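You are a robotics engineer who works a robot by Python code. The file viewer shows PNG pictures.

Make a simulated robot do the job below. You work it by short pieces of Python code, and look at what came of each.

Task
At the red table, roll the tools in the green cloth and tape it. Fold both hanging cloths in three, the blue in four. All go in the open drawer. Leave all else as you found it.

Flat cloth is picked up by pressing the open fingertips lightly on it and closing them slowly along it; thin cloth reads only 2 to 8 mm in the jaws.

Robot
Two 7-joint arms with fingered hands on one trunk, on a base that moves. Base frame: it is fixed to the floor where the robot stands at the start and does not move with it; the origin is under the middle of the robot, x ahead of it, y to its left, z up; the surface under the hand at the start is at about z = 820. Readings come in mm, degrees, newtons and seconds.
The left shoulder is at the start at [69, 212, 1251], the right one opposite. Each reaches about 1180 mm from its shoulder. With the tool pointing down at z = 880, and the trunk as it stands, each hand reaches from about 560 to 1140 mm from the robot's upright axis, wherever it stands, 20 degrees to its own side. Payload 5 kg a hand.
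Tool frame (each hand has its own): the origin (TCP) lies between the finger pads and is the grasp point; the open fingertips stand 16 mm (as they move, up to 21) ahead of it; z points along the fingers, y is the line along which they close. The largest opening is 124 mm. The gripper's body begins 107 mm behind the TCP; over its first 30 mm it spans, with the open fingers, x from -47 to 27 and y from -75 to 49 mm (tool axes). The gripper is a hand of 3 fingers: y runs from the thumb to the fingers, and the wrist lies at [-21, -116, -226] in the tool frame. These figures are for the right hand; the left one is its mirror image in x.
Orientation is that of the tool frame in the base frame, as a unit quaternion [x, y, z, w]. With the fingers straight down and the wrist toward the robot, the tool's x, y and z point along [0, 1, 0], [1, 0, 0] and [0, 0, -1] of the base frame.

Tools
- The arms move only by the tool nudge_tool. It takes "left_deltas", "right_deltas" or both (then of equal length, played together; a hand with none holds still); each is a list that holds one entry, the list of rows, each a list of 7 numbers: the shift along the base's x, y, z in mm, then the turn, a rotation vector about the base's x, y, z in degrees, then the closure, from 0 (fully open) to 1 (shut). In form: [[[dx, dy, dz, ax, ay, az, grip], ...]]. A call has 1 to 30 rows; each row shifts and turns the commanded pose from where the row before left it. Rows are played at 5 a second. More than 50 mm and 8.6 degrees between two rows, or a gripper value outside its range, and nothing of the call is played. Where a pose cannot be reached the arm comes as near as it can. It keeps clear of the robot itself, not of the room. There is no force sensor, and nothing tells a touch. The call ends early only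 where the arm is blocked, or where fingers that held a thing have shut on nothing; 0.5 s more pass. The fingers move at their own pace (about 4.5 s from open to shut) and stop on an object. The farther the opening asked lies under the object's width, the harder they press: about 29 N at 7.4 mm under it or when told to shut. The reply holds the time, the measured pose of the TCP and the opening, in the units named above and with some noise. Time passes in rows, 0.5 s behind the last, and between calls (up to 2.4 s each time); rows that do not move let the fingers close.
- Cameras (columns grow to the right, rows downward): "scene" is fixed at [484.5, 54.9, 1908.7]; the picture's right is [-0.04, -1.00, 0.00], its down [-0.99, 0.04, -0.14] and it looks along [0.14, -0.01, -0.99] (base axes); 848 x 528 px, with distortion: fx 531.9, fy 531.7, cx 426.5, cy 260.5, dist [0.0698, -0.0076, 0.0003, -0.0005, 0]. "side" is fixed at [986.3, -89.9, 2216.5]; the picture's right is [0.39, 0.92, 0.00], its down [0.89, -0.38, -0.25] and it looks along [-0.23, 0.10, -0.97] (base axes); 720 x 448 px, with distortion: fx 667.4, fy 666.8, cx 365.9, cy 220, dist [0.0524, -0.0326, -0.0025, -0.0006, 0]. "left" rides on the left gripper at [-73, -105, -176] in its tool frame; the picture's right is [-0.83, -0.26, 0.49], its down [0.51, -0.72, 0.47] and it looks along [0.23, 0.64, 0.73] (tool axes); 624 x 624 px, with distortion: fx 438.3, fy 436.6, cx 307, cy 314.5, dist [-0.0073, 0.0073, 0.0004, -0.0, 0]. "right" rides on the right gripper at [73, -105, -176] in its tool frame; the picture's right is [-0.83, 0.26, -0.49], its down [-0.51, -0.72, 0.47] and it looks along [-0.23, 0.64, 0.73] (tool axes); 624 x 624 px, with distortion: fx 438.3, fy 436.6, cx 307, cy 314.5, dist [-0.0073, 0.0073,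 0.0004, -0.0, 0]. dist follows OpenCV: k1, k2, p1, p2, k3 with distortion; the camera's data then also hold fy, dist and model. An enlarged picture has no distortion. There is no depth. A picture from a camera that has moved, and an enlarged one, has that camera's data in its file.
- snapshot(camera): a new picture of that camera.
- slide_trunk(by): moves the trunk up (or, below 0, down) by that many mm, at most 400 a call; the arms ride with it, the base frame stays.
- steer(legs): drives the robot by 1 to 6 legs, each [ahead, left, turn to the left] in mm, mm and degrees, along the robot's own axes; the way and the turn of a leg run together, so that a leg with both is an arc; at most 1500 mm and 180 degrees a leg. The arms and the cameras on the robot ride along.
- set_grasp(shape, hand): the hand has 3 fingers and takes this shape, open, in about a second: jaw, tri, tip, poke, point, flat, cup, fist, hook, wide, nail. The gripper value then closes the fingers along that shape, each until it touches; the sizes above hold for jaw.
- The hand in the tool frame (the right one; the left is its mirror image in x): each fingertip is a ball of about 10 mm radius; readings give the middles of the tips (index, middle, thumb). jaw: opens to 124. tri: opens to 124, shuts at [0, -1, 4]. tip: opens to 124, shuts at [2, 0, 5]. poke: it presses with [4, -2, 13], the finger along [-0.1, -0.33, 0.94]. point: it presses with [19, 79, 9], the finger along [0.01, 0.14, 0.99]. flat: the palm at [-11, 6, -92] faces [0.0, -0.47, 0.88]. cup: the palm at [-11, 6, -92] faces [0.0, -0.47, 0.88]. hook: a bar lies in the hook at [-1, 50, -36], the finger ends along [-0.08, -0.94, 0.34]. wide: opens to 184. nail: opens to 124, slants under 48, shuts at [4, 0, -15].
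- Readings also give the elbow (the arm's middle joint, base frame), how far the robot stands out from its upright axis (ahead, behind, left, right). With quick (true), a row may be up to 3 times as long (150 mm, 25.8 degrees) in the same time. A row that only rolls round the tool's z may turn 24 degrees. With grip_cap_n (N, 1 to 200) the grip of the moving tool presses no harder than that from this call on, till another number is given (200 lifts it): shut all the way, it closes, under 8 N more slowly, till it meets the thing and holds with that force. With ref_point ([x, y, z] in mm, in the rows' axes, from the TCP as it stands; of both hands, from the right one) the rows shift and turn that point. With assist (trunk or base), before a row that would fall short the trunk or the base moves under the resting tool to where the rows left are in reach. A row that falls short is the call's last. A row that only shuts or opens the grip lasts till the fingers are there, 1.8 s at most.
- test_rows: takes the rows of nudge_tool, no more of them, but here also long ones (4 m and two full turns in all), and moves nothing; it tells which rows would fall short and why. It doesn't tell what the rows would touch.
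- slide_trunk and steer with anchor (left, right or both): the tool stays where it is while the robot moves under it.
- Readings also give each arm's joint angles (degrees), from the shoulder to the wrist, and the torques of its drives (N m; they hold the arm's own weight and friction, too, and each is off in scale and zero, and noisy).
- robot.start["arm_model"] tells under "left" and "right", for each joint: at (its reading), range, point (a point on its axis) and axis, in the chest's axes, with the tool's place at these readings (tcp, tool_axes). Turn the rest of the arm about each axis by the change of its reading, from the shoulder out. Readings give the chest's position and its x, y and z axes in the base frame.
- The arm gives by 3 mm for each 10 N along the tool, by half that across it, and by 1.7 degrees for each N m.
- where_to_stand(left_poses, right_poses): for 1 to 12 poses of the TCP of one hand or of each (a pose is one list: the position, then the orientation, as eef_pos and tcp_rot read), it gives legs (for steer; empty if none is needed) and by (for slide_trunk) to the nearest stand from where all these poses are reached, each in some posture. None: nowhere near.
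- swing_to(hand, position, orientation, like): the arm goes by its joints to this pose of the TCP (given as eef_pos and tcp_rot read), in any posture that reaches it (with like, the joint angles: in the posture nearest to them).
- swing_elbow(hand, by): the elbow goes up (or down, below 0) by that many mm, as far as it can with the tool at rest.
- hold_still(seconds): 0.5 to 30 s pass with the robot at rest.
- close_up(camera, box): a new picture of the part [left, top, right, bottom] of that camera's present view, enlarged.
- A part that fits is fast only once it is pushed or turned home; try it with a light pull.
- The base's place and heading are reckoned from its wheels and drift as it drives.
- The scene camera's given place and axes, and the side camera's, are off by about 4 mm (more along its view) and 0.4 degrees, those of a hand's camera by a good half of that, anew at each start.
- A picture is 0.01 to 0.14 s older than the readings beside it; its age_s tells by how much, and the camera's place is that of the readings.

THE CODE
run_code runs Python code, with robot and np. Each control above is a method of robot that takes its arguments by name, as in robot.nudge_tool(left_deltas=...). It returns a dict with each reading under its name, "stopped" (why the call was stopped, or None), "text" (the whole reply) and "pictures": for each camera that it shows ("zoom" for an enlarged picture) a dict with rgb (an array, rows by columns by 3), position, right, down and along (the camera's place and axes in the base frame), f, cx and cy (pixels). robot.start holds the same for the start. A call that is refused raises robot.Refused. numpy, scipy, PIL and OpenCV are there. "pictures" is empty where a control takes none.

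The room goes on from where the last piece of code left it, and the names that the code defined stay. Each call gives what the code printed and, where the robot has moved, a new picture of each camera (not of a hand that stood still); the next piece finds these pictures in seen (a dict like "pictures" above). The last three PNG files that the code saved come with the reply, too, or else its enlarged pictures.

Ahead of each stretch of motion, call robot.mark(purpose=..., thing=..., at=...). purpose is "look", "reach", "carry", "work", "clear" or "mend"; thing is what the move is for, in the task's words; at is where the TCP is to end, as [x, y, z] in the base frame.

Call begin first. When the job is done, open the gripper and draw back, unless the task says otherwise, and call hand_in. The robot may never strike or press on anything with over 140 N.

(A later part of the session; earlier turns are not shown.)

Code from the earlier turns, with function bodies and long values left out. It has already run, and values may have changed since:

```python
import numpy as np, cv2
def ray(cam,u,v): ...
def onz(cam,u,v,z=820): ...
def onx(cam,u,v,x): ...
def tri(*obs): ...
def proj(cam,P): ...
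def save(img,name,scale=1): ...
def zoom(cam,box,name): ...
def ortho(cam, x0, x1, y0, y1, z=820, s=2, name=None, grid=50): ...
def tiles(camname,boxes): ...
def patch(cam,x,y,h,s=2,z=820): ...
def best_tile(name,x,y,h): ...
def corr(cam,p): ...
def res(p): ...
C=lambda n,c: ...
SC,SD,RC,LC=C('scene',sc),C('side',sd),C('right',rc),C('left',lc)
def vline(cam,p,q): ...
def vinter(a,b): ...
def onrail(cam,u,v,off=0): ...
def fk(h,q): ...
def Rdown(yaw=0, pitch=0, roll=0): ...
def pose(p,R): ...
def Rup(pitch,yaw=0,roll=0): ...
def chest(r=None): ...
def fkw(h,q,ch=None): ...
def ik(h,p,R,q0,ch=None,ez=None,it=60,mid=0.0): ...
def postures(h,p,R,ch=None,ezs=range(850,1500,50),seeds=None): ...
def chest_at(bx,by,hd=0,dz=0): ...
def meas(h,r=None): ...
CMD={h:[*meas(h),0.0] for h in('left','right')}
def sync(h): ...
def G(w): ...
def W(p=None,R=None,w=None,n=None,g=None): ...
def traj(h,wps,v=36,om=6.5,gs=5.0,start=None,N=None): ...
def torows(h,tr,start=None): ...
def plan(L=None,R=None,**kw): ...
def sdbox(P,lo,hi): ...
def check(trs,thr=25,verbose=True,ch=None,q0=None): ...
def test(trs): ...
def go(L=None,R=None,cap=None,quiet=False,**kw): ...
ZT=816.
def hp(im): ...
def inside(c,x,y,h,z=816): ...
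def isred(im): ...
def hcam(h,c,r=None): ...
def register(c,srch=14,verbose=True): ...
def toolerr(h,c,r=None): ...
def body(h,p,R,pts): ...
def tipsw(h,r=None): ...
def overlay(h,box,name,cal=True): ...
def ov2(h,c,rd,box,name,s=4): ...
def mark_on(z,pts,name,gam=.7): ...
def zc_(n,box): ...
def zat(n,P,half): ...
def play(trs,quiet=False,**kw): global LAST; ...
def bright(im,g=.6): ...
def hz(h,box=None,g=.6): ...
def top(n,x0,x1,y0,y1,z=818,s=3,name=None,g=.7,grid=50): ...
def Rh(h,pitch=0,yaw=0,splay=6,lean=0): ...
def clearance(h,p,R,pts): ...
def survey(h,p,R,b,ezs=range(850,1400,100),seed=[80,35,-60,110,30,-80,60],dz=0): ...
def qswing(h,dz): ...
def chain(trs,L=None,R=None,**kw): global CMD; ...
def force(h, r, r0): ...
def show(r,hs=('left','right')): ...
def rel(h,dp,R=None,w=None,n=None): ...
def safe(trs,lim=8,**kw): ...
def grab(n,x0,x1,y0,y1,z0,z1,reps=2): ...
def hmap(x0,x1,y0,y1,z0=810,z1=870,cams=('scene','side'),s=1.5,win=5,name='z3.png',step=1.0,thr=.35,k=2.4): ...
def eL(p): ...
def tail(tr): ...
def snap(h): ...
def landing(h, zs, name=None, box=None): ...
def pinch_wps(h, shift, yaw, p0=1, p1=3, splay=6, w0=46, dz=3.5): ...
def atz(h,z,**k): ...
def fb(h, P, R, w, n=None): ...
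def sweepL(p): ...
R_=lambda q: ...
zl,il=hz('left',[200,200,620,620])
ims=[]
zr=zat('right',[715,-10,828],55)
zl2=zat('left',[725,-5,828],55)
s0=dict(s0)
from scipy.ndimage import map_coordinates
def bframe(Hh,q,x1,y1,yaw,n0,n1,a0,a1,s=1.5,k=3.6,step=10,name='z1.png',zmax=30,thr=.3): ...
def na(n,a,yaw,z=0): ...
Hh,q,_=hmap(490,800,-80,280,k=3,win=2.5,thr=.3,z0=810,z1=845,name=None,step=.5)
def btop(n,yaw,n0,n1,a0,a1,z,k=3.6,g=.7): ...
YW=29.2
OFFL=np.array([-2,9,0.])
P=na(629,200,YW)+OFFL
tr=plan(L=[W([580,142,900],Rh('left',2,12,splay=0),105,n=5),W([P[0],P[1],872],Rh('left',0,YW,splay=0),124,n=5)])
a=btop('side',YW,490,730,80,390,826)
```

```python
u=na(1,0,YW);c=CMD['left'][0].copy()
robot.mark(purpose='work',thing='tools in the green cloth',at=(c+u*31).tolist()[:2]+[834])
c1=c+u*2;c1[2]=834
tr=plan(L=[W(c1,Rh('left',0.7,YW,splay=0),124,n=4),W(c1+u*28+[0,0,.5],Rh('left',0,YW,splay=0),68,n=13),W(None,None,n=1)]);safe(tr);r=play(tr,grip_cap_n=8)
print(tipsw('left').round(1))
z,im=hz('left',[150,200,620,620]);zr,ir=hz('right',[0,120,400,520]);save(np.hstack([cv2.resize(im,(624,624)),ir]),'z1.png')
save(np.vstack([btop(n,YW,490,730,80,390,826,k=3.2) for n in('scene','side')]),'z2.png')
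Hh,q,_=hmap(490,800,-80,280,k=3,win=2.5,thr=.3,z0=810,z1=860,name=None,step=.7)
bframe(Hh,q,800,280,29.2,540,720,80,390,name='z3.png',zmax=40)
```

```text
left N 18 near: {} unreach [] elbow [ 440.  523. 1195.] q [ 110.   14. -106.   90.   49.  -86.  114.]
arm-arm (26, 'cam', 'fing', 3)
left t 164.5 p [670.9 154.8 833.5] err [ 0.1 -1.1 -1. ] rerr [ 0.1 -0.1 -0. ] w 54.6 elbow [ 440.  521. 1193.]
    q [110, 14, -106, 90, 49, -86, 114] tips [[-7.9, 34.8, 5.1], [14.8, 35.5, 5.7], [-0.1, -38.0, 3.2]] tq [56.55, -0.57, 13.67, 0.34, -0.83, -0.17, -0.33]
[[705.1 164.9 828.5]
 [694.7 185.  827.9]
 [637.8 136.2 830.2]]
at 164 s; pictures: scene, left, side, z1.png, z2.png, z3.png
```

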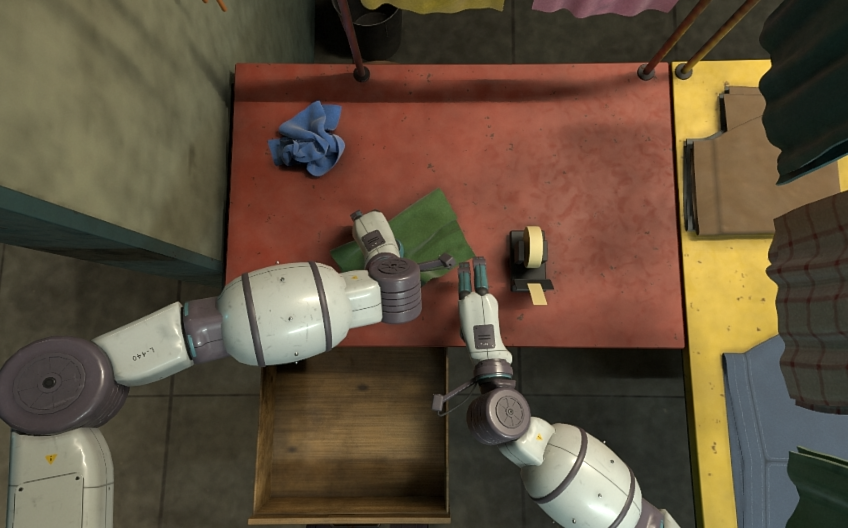

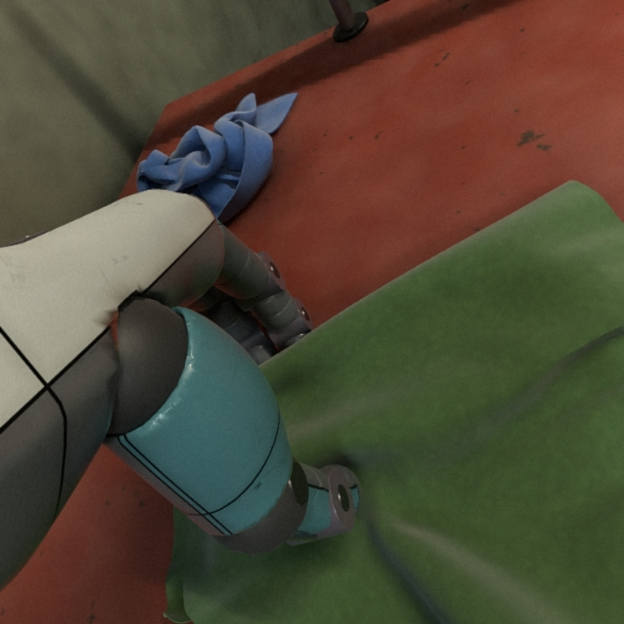

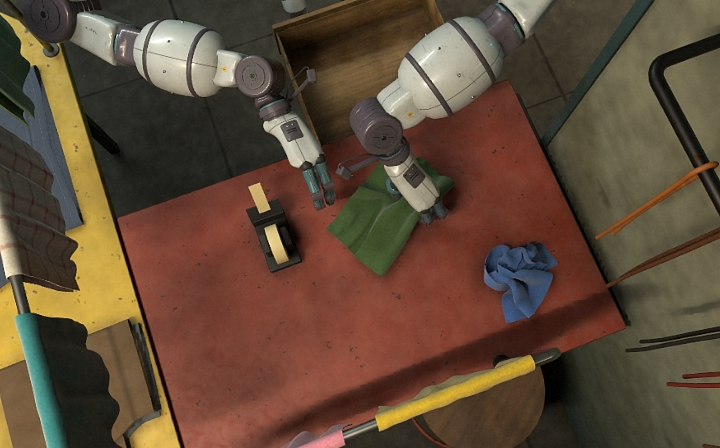

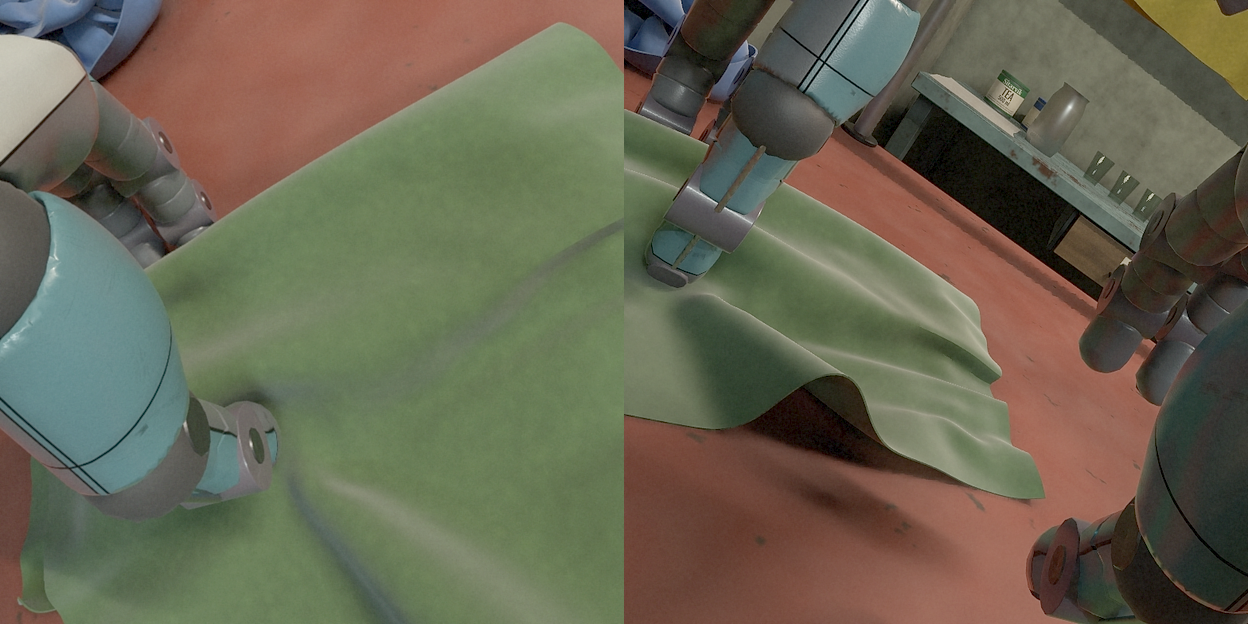

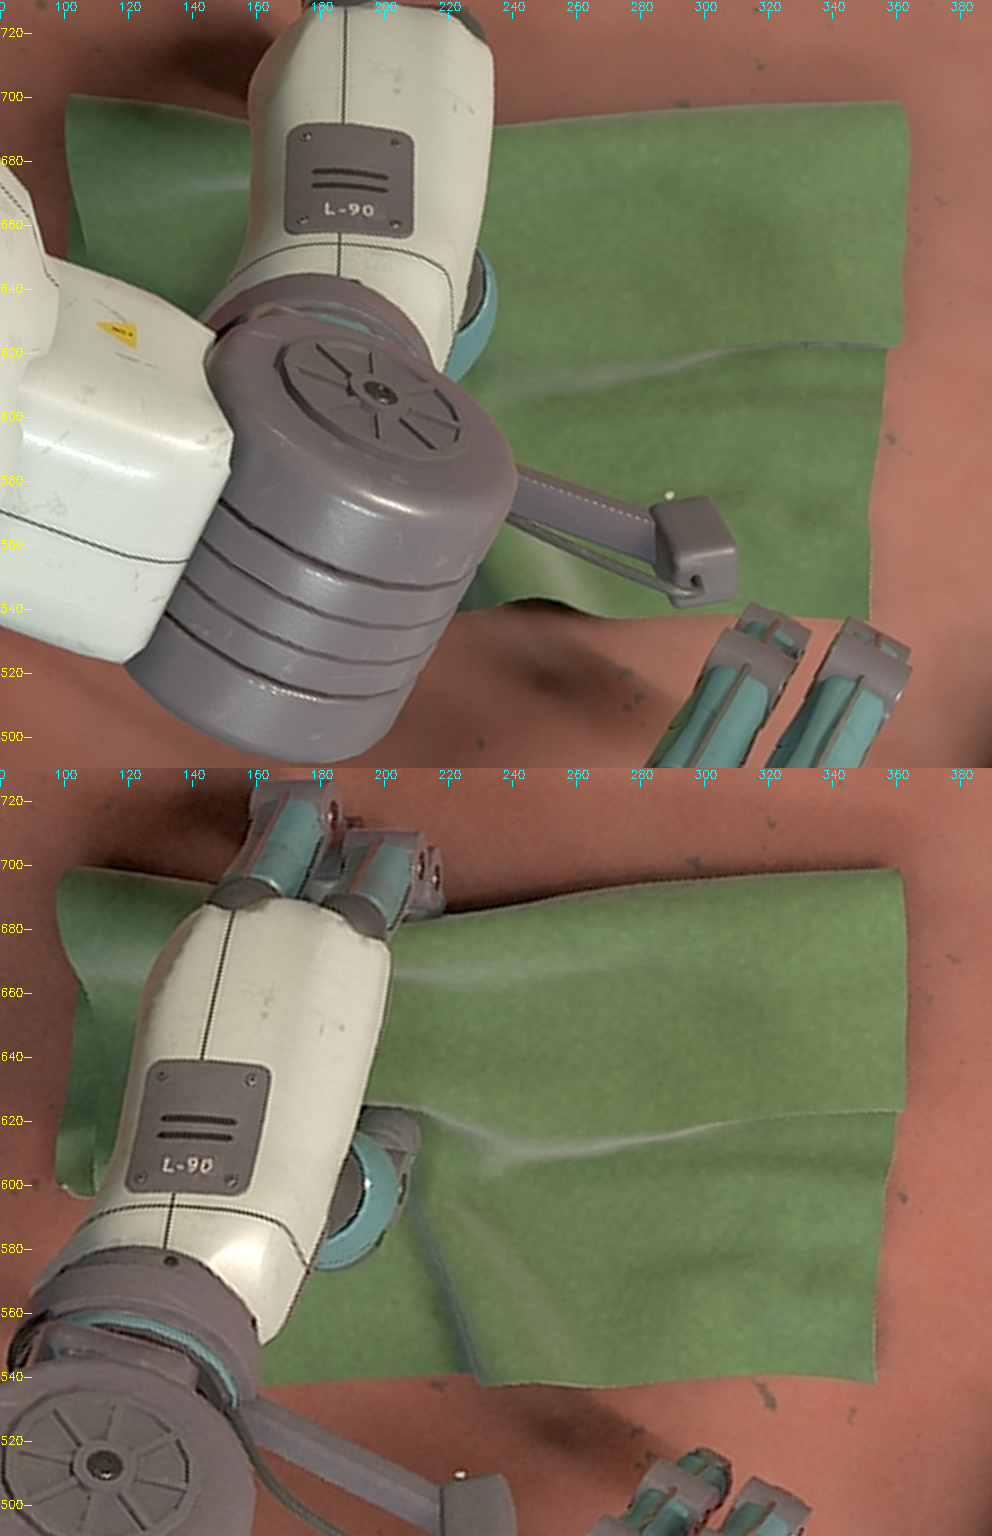

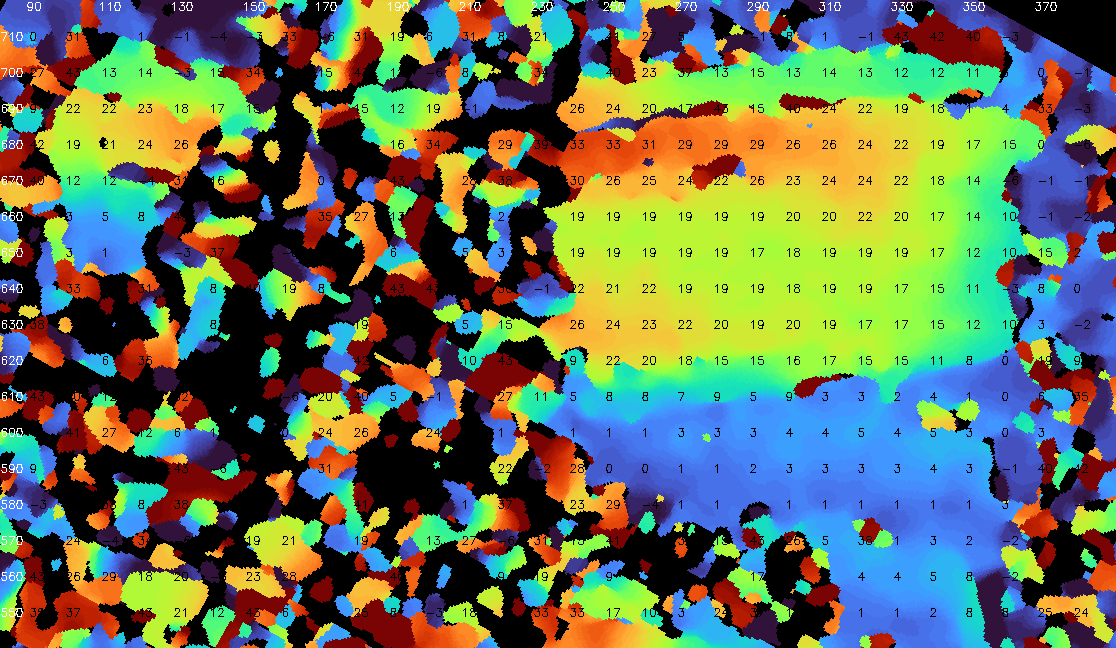

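```python
c=CMD['left'][0].copy();Rl=Rh('left',3,YW,splay=0)
c1=c.copy();c1[2]=832
c2=c-u*10;c2[2]=831
tr=plan(L=[W(c1,Rl,72,n=2),W(c2,Rl,96,n=7),W(None,None,n=1),W(c2+[0,0,40],Rl,90,n=3)]);safe(tr);r=play(tr,grip_cap_n=200)
# hover poses for the two sleeve pinches
robot.mark(purpose='reach',thing='green cloth',at=na(604,122,YW,862).tolist())
PL=na(604,122,YW,866)+OFFL;PR=na(604,346,YW,866)
tr=plan(L=[W(PL+[5,-5,10],Rh('left',2,YW),70,n=4),W(PL,Rh('left',1,YW),52,n=6)],R=[W([600,-35,895],Rh('right',28,5),52,n=4),W(PR,Rh('right',1,YW),52,n=6)]);safe(tr);r=play(tr)
print(tipsw('left').round(1));print(tipsw('right').round(1))
zl,il=landing('left',818);zr,ir=landing('right',818);save(np.hstack([il,ir]),'z1.png')
save(np.vstack([btop(n,YW,490,730,80,390,826,k=3.2) for n in('scene','side')]),'z2.png')
Hh,q,_=hmap(490,800,-80,280,k=3,win=2.5,thr=.3,z0=810,z1=860,name=None,step=.7)
bframe(Hh,q,800,280,29.2,540,720,80,390,name='z3.png',zmax=40)
```

```text
left N 13 near: {} unreach [] elbow [ 442.  521. 1215.] q [ 113.   14. -106.   94.   48.  -90.  116.]
arm-arm (30, 'cam', 'fing', 9)
left t 168.2 p [662.2 149.8 869.7] err [ 0.1 -1.2 -1.3] rerr [-0.2  0.  -0. ] w 88.9 elbow [ 443.  520. 1217.]
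    q [113, 14, -106, 94, 49, -90, 116] tips [[-7.7, 54.0, 4.5], [14.9, 54.6, 4.4], [0.0, -54.8, 3.5]] tq [55.85, -0.77, 13.8, -0.28, -0.74, -0.24, -0.37]
left N 10 near: {} unreach [] elbow [ 426.  590. 1223.] q [ 114.   22. -108.  110.   47.  -90.  118.]
right N 10 near: {'postY2': (13, 'fore', 2), 'sidecloth': (-13, 'fore', 4)} unreach [] elbow [ 239. -335. 1072.] q [ 79.  51. -57.  96.  66. -56.   3.]
arm-arm (56, 'cam', 'cam', 7)
Traceback (most recent call last):
  File "code97", line 8, in <module>
    tr=plan(L=[W(PL+[5,-5,10],Rh('left',2,YW),70,n=4),W(PL,Rh('left',1,YW),52,n=6)],R=[W([600,-35,895],Rh('right',28,5),52,n=4),W(PR,Rh('right',1,YW),52,n=6)]);safe(tr);r=play(tr)
                                                                                                                                                                ~~~~^^^^
  File "code54", line 11, in safe
    if bad or aa<8 or re.search(r'unreach \[\d',s): raise RuntimeError(f'not safe {bad} {aa}')
                                                    ^^^^^^^^^^^^^^^^^^^^^^^^^^^^^^^^^^^^^^^^^^
RuntimeError: not safe [('sidecloth', -13)] 56
at 168 s; pictures: scene, left, side
```

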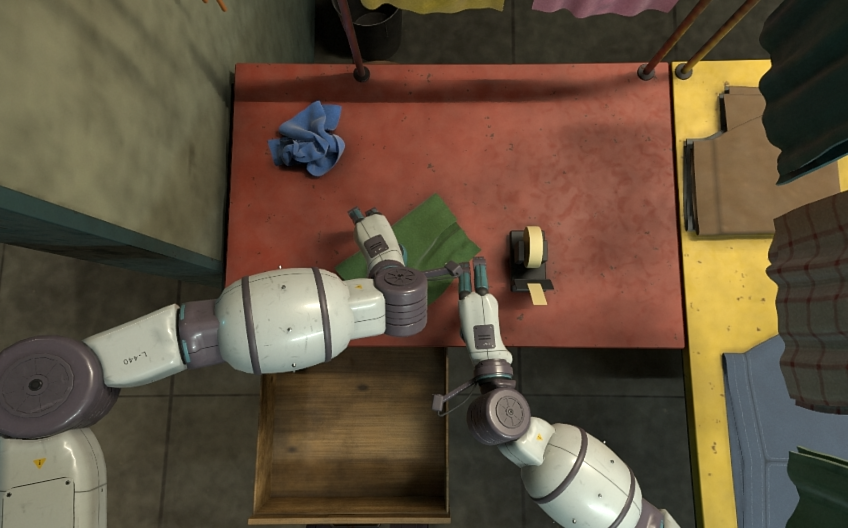

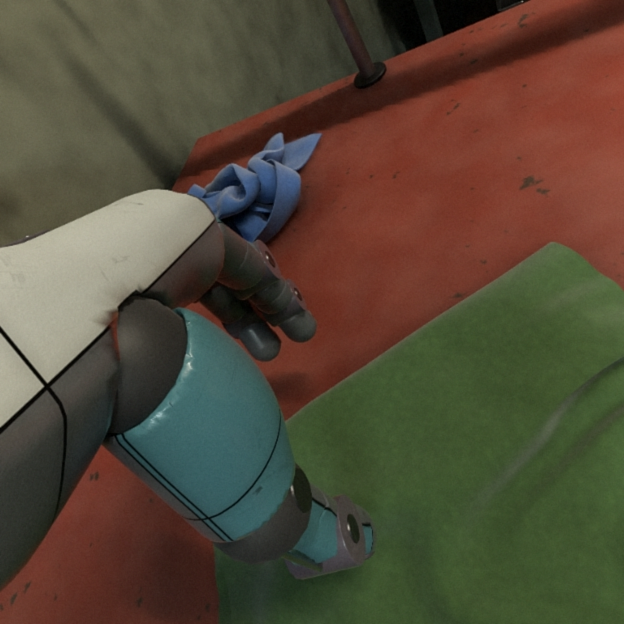

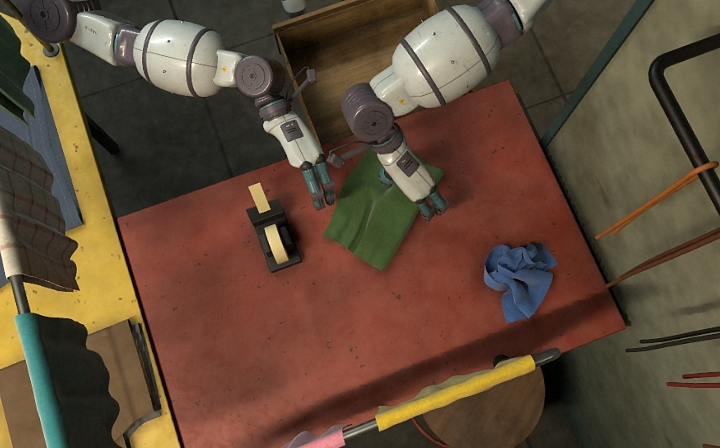

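```python
save(np.vstack([btop(n,YW,470,730,80,390,826,k=3.0) for n in('scene','side')]),'z2.png')
zr,ir=hz('right',[0,120,400,520]);z,im=hz('left',[150,200,620,620]);save(np.hstack([cv2.resize(im,(624,624)),ir]),'z1.png')
Hh,q,_=hmap(490,800,-80,280,k=3,win=2.5,thr=.3,z0=810,z1=860,name=None,step=.7)
bframe(Hh,q,800,280,29.2,520,720,80,390,name='z3.png',zmax=40)
for mid in ([660,-10,895,32,5],[680,-5,895,34,0],[690,-5,890,25,10]):
    tr=plan(R=[W(mid[:3],Rh('right',mid[3],mid[4]),52,n=5),W(PR,Rh('right',1,YW),52,n=6)]);check(tr)
for b in [(-96,228.6)]:
    print(survey('right',PR,Rh('right',1,YW),b,ezs=range(900,1400,60)))
    print(survey('right',[590,-30,880],Rh('right',10,-3),b,ezs=range(900,1400,60)))
    print(survey('right',[720,-30,835],Rh('right',-20,-3),b,ezs=range(900,1400,60)))
```

```text
right N 11 near: {'sidecloth': (17, 'fore', 7)} unreach [] elbow [ 242. -339. 1085.] q [ 81.  52. -61.  96.  67. -54.   3.]
arm-arm (12, 'cam', 'palm', 5)
right N 13 near: {} unreach [] elbow [ 241. -337. 1079.] q [ 80.  52. -60.  96.  67. -55.   3.]
arm-arm (7, 'cam', 'palm', 5)
right N 11 near: {'sidecloth': (23, 'fore', 6)} unreach [] elbow [ 241. -338. 1080.] q [ 81.  52. -60.  96.  67. -55.   3.]
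arm-arm (12, 'cam', 'palm', 3)
[([224, -198, 900], -82, {'tape': 20}), ([226, -272, 960], -72, {'tape': 36}), ([234, -316, 1020], -63, {}), ([245, -343, 1080], -54, {'sidecloth': 40}), ([258, -357, 1140], -46, {'sidecloth': 27}), ([273, -358, 1200], -38, {'sidecloth': 26}), ([290, -347, 1260], -29, {'sidecloth': 38}), ([309, -323, 1320], -20, {})]
[([106, -284, 900], -78, {}), ([119, -337, 960], -73, {}), ([136, -373, 1020], -69, {'sidecloth': 16}), ([154, -395, 1080], -65, {'sidecloth': -15}), ([174, -407, 1140], -61, {'sidecloth': -25}), ([196, -407, 1200], -57, {'sidecloth': -25}), ([219, -397, 1260], -53, {'sidecloth': -14}), ([245, -375, 1320], -49, {'sidecloth': 8})]
[([288, -86, 900], -102, {'disp': 29, 'tape': 12}), ([289, -203, 960], -93, {'tape': 14}), ([297, -257, 1020], -84, {'tape': 39}), ([308, -286, 1080], -76, {}), ([320, -300, 1140], -68, {}), ([334, -300, 1200], -60, {}), ([349, -286, 1260], -51, {}), ([367, -255, 1320], -41, {})]
at 168 s; pictures: z2.png, z1.png, z3.png
```

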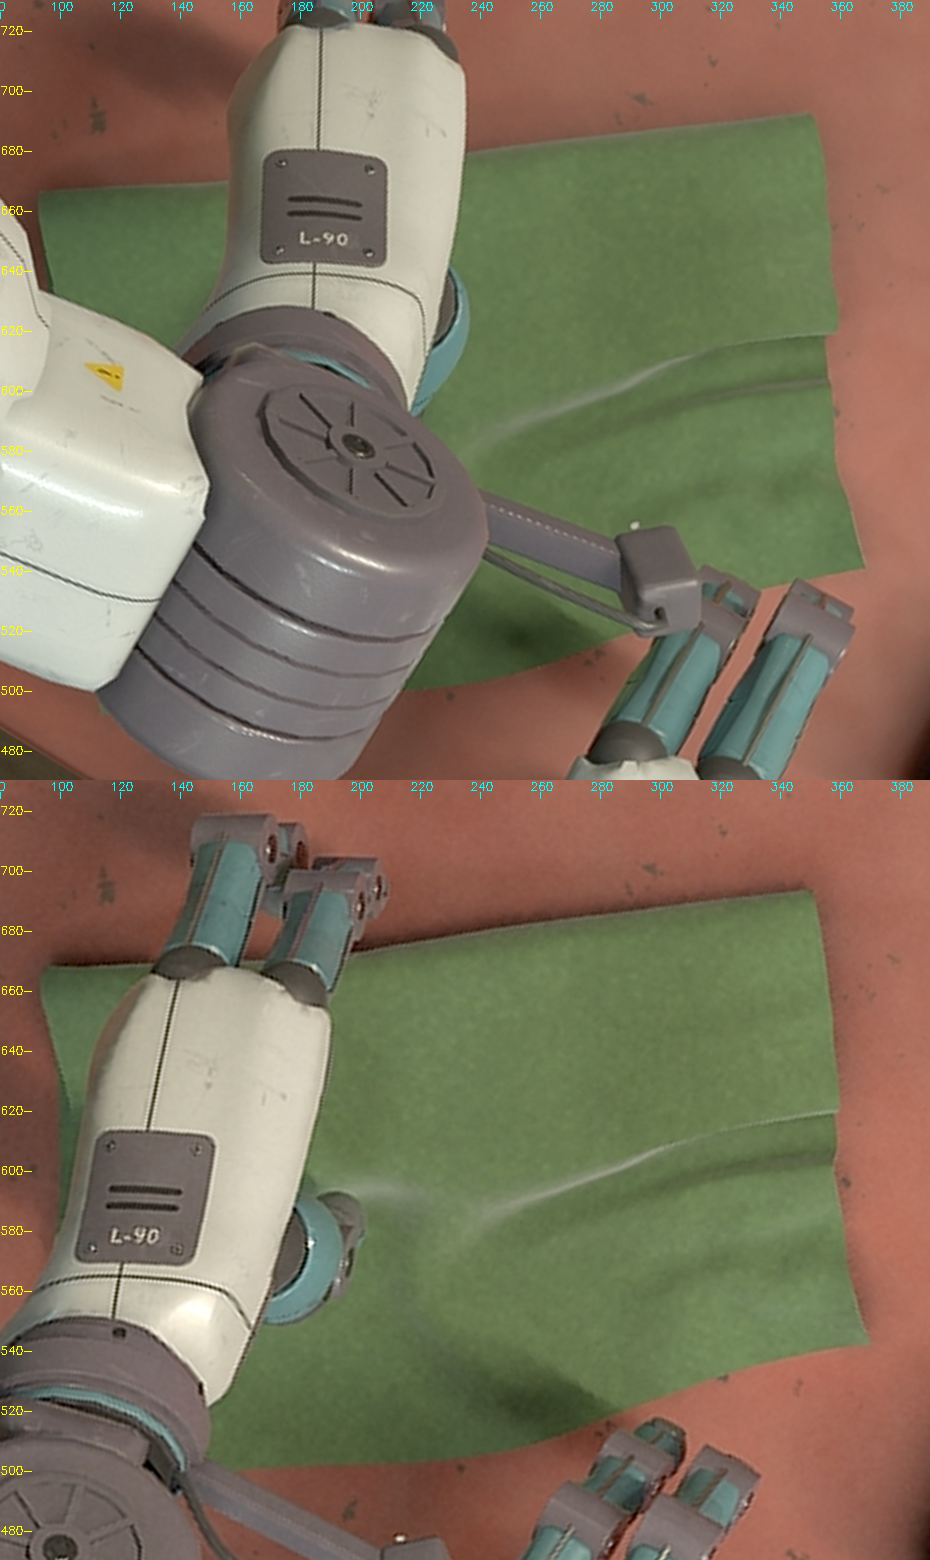

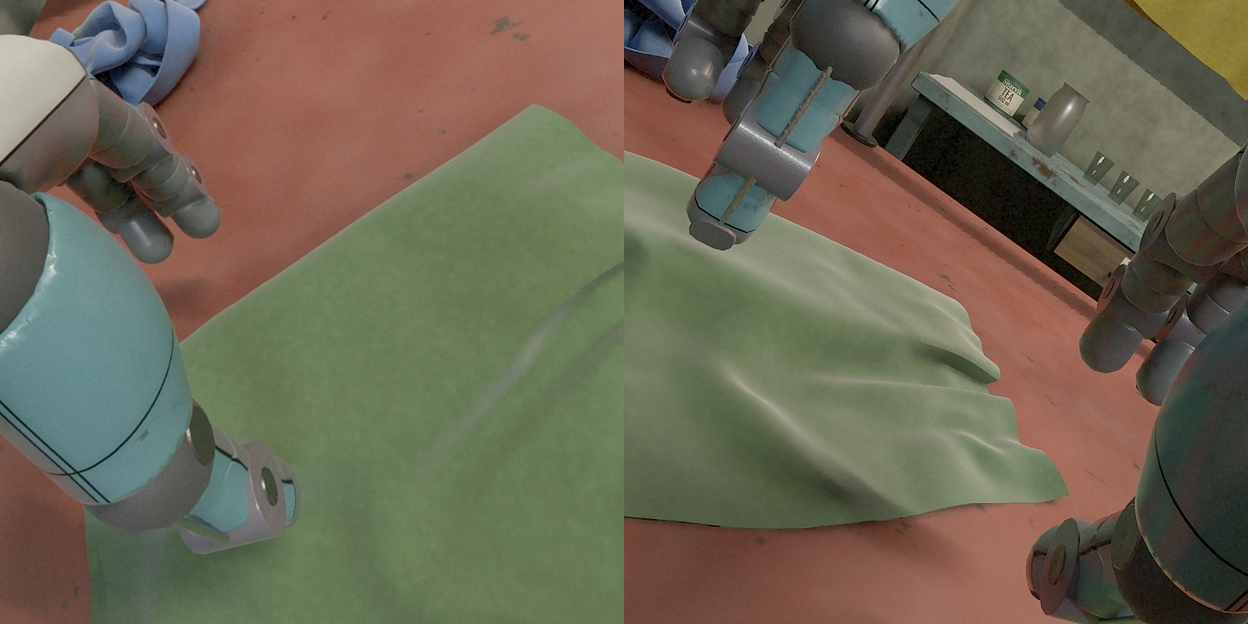

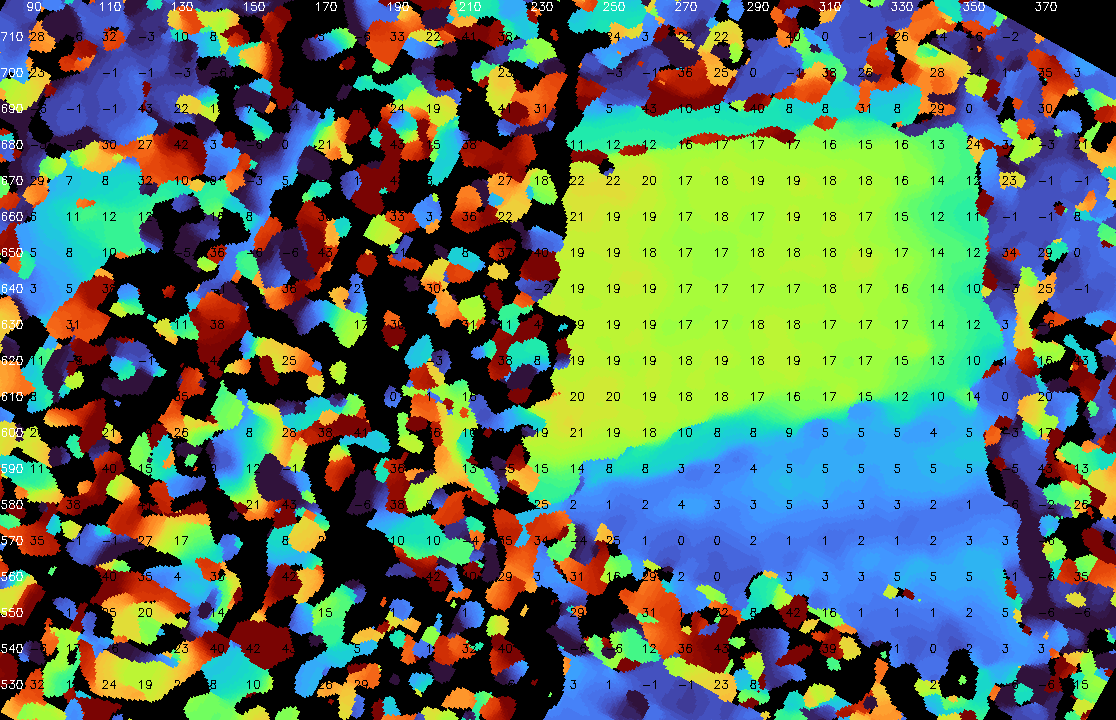

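```python
PL=na(580,112,YW,872)+OFFL
robot.mark(purpose='reach',thing='green cloth',at=PL.tolist())
tr=plan(L=[W(PL,Rh('left',6,YW),60,n=6)]);safe(tr);r=play(tr)
zl,il=landing('left',818,box=[170,200,590,620]);save(il,'z1.png')
save(np.vstack([btop(n,YW,470,730,60,390,826,k=3.0) for n in('scene','side')]),'z2.png')
Hh,q,_=hmap(470,800,-80,280,k=3,win=2.5,thr=.3,z0=810,z1=860,name=None,step=.7)
bframe(Hh,q,800,280,29.2,500,720,70,390,name='z3.png',zmax=40)
```

```text
left N 6 near: {} unreach [] elbow [ 430.  577. 1227.] q [ 114.   20. -110.  114.   43.  -95.  123.]
arm-arm (51, 'cam', 'palm', 3)
left t 169.8 p [559.4 193.6 871.6] err [ 0.5 -0.6 -0.4] rerr [-0.1 -0.1 -0.1] w 60.6 elbow [ 430.  577. 1223.]
    q [114, 20, -110, 114, 43, -96, 123] tips [[-7.8, 39.0, 4.9], [14.7, 40.1, 5.6], [-0.4, -40.5, 4.8]] tq [49.7, -0.7, 13.4, 1.13, -0.79, -0.46, -0.4]
at 170 s; pictures: scene, left, side, z1.png, z2.png, z3.png
```

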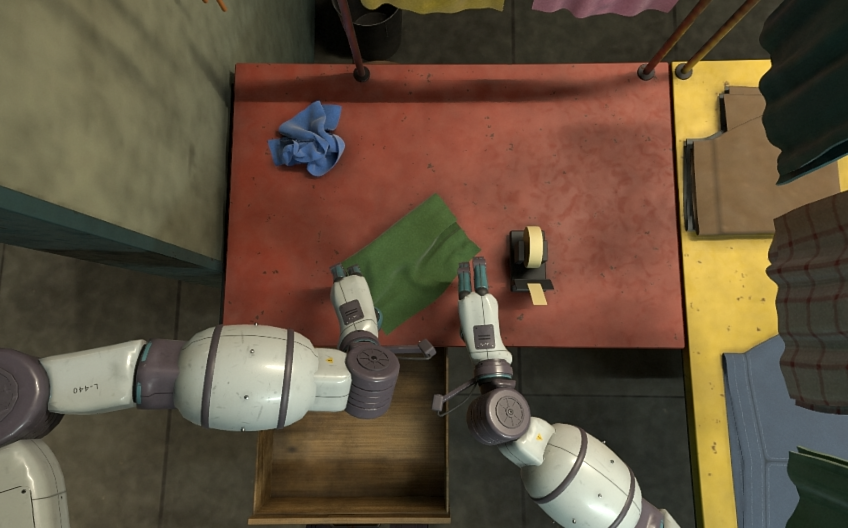

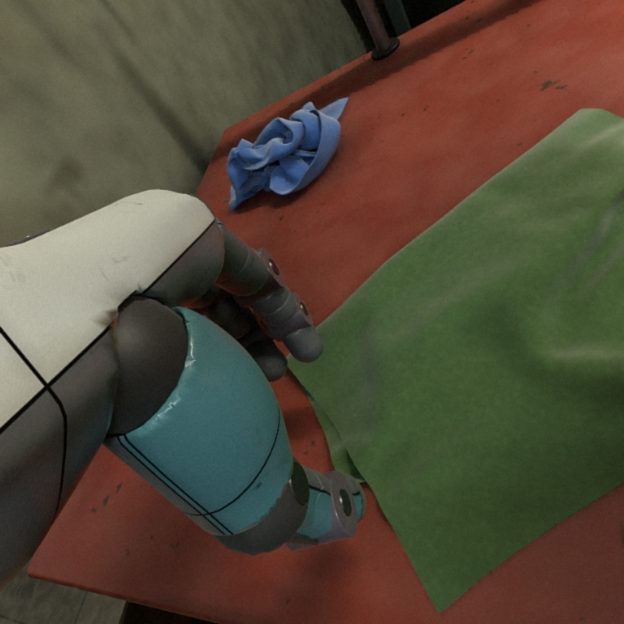

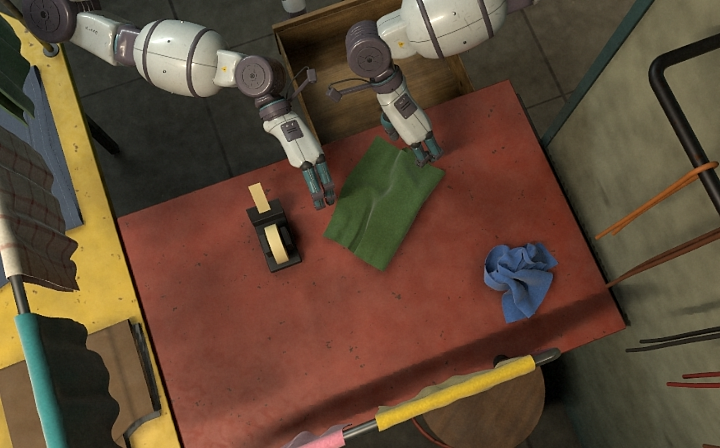

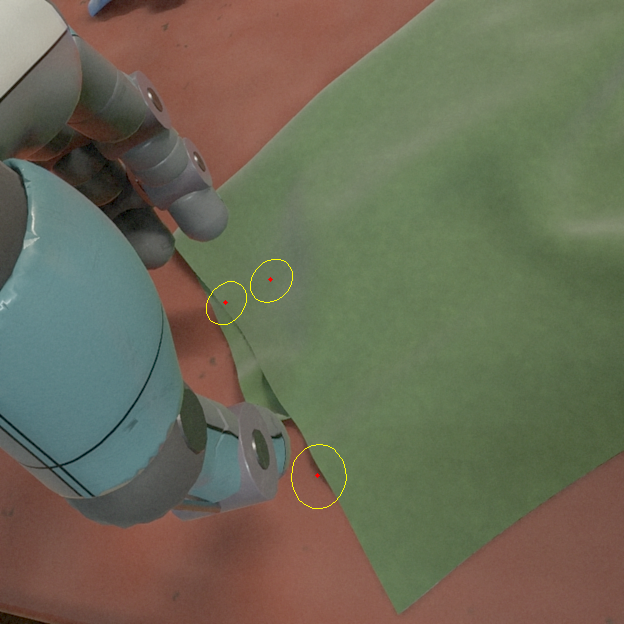

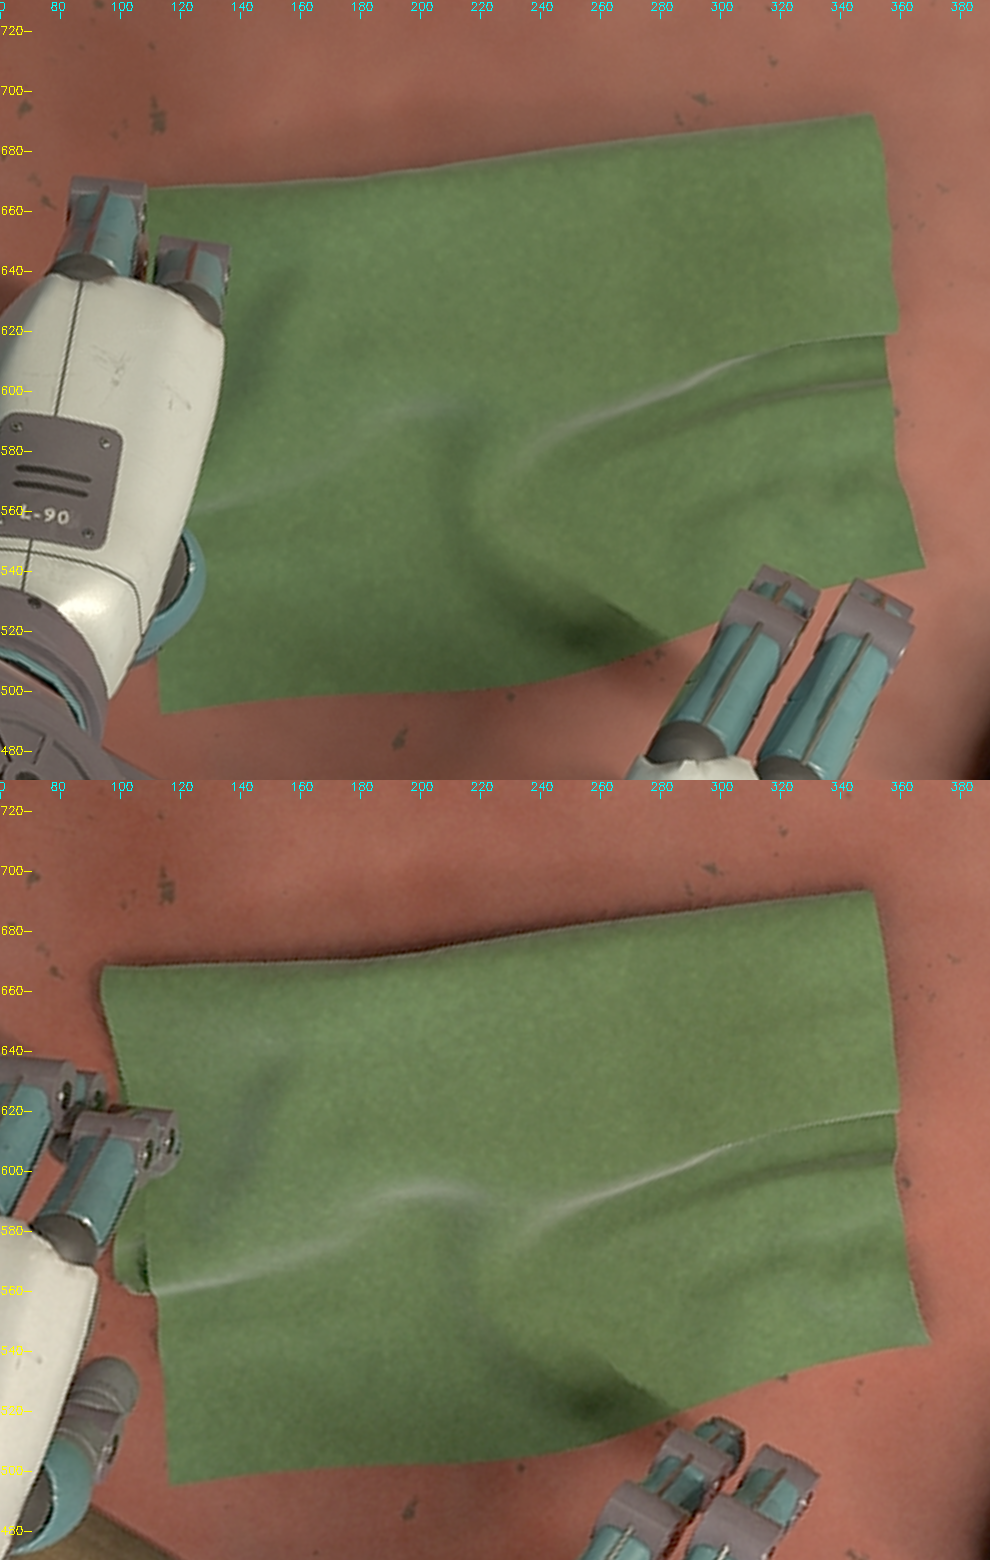

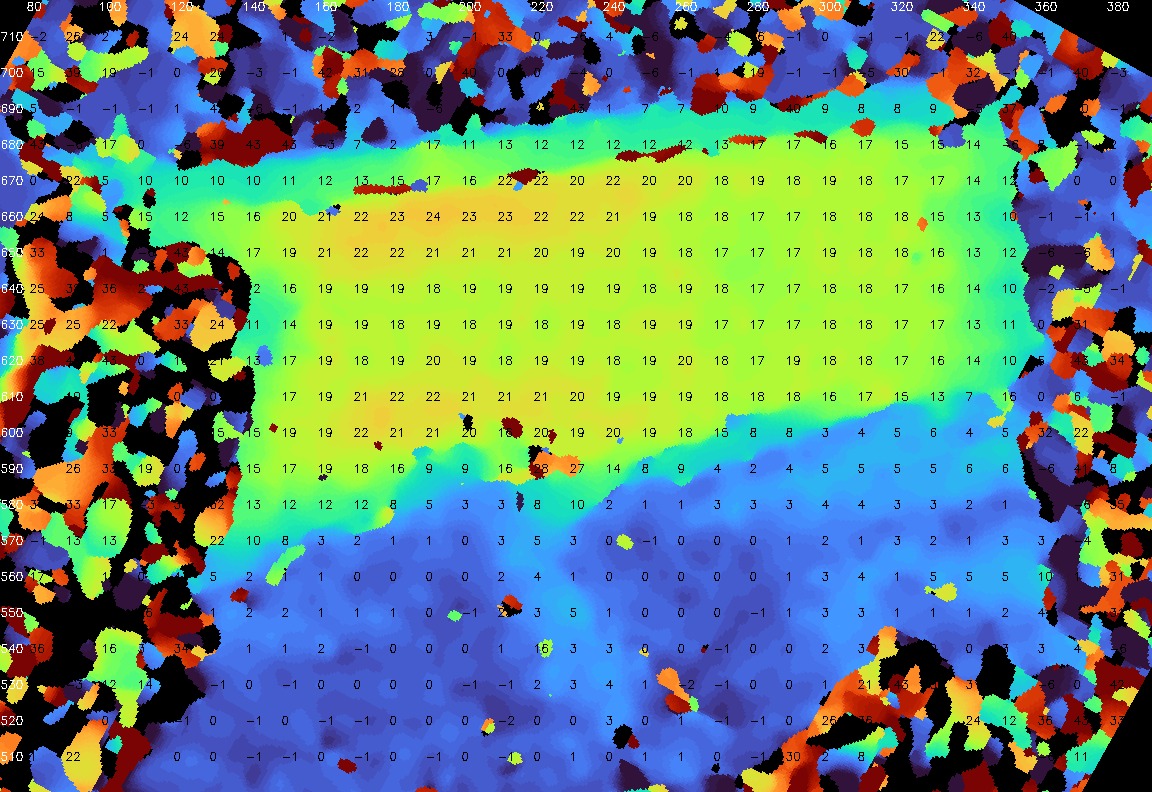

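```python
Y2=34
PL=na(576,124,YW,858)+OFFL;PR=na(601,340,YW,858)
tr=plan(L=[W(None,None,n=5),W(PL,Rh('left',1,Y2),46,n=6)],R=[W([680,-8,895],Rh('right',32,2),52,n=6),W(PR,Rh('right',1,Y2),48,n=6)]);safe(tr);r=play(tr)
print(tipsw('left').round(1));print(tipsw('right').round(1))
zl,il=landing('left',818,box=[170,240,530,600]);zr,ir=landing('right',818,box=[90,240,450,600]);save(np.hstack([il,ir]),'z1.png')
```

```text
left N 14 near: {} unreach [] elbow [ 431.  569. 1207.] q [ 112.   19. -107.  110.   48.  -95.  124.]
right N 14 near: {'sidecloth': (22, 'fore', 10)} unreach [] elbow [ 241. -339. 1083.] q [ 81.  52. -62.  95.  71. -53.  -3.]
arm-arm (19, 'cam', 'cam', 7)
left t 173.1 p [562.1 180.7 857.3] err [ 0.8 -1.1 -0.7] rerr [-0.1  0.   0.2] w 46.5 elbow [ 432.  567. 1208.]
    q [112, 19, -107, 110, 48, -95, 124] tips [[-8.4, 32.1, 5.0], [16.0, 33.2, 4.1], [-0.2, -32.4, 2.9]] tq [50.54, 0.35, 13.28, 1.8, -0.81, -0.28, -0.29]
right t 173.1 p [690.7  -3.5 857.5] err [ 0.2  0.1 -0.5] rerr [ 0.1  0.3 -0.1] w 47.8 elbow [ 241. -336. 1075.]
    q [80, 51, -59, 95, 71, -55, -4] tips [[9.0, 34.7, 4.9], [-15.9, 34.0, 5.0], [-0.3, -35.0, 4.0]] tq [31.02, 15.35, 14.72, 7.24, 0.33, 1.44, 0.18]
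[[594.4 188.5 852.8]
 [583.9 210.5 853.7]
 [533.7 165.3 853.9]]
[[711.6  25.7 853.1]
 [727.    6.2 853. ]
 [664.1 -26.2 853. ]]
at 173 s; pictures: scene, right, left, side, z1.png
```

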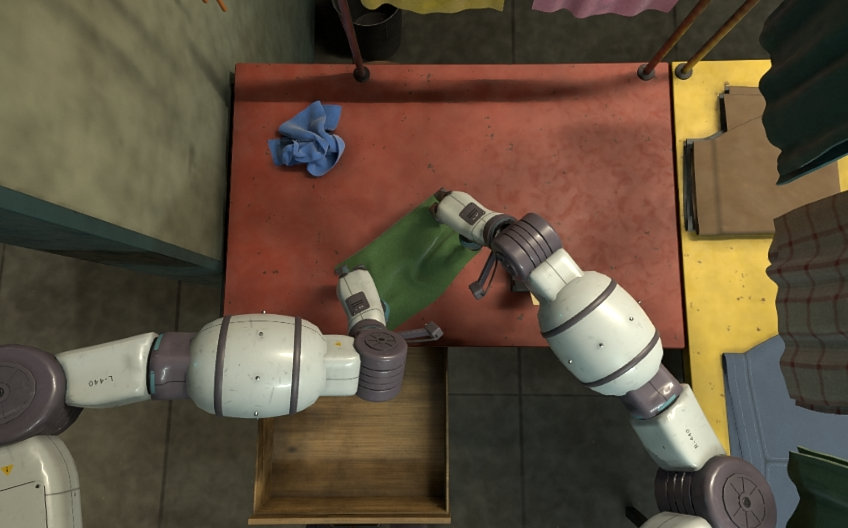

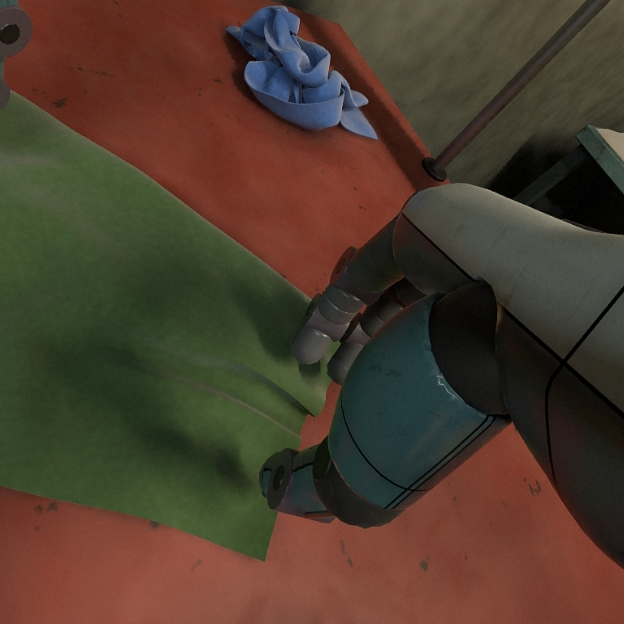

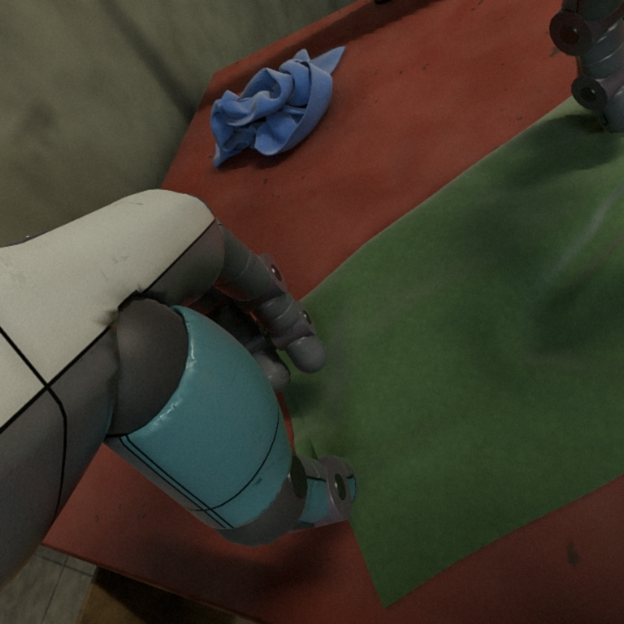

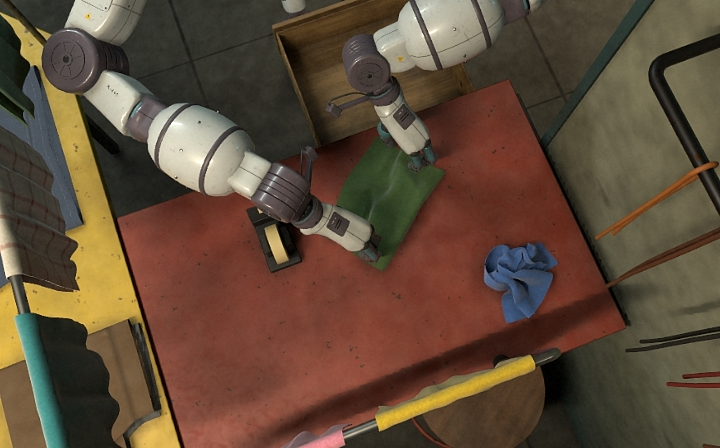

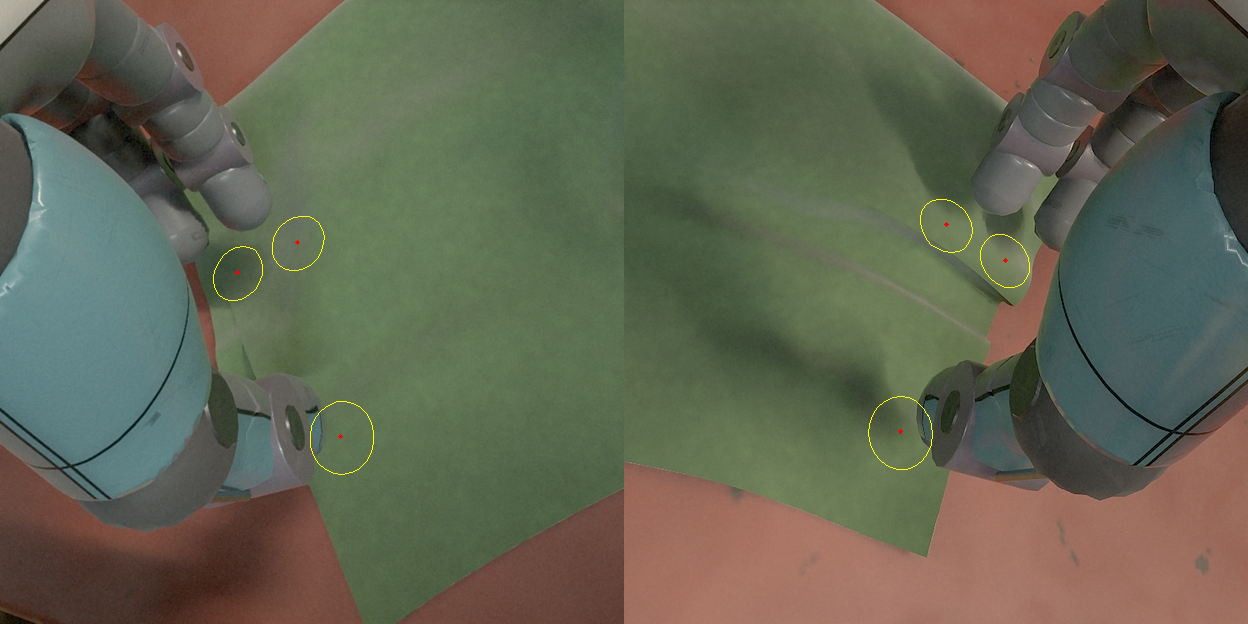

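```python
tr=plan(L=[atz('left',840,R=Rh('left',3.5,Y2),n=2),atz('left',829.5,n=3)],R=[atz('right',843,R=Rh('right',3,Y2),n=2),atz('right',832.5,n=3)]);safe(tr);r=play(tr)
print(tipsw('left').round(1));print(tipsw('right').round(1))
zl,il=hz('left',[190,270,470,550]);zr,ir=hz('right',[150,270,430,550]);save(np.hstack([il,ir]),'z1.png')
```

```text
left N 5 near: {} unreach [] elbow [ 433.  557. 1194.] q [ 110.   18. -110.  109.   44.  -95.  126.]
right N 5 near: {} unreach [] elbow [ 231. -337. 1064.] q [ 77.  52. -59.  95.  70. -50.  -5.]
arm-arm (63, 'cam', 'cam', 4)
left t 174.3 p [561.3 180.8 832. ] err [ 0.  -1.   2.5] rerr [-0.1  0.   0.1] w 46.8 elbow [ 433.  556. 1196.]
    q [110, 18, -110, 109, 44, -95, 126] tips [[-8.4, 32.1, 5.0], [16.0, 33.2, 4.1], [-0.2, -32.4, 2.9]] tq [46.15, -0.27, 11.27, 1.98, -0.14, -0.15, -0.38]
right t 174.3 p [690.1  -3.8 835.6] err [-0.4 -0.2  3.1] rerr [-0.3  0.2  0. ] w 47.6 elbow [ 234. -337. 1068.]
    q [78, 52, -60, 94, 70, -51, -4] tips [[8.9, 33.0, 5.2], [-15.9, 34.0, 5.0], [-0.3, -35.0, 4.0]] tq [28.2, 14.42, 12.46, 6.49, 0.23, 1.03, 0.15]
[[593.8 188.6 828.9]
 [583.2 210.6 830. ]
 [533.  165.5 827.2]]
[[709.8  24.4 831.8]
 [726.5   6.  832.3]
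 [663.7 -26.4 830. ]]
at 174 s; pictures: scene, right, left, side, z1.png
```

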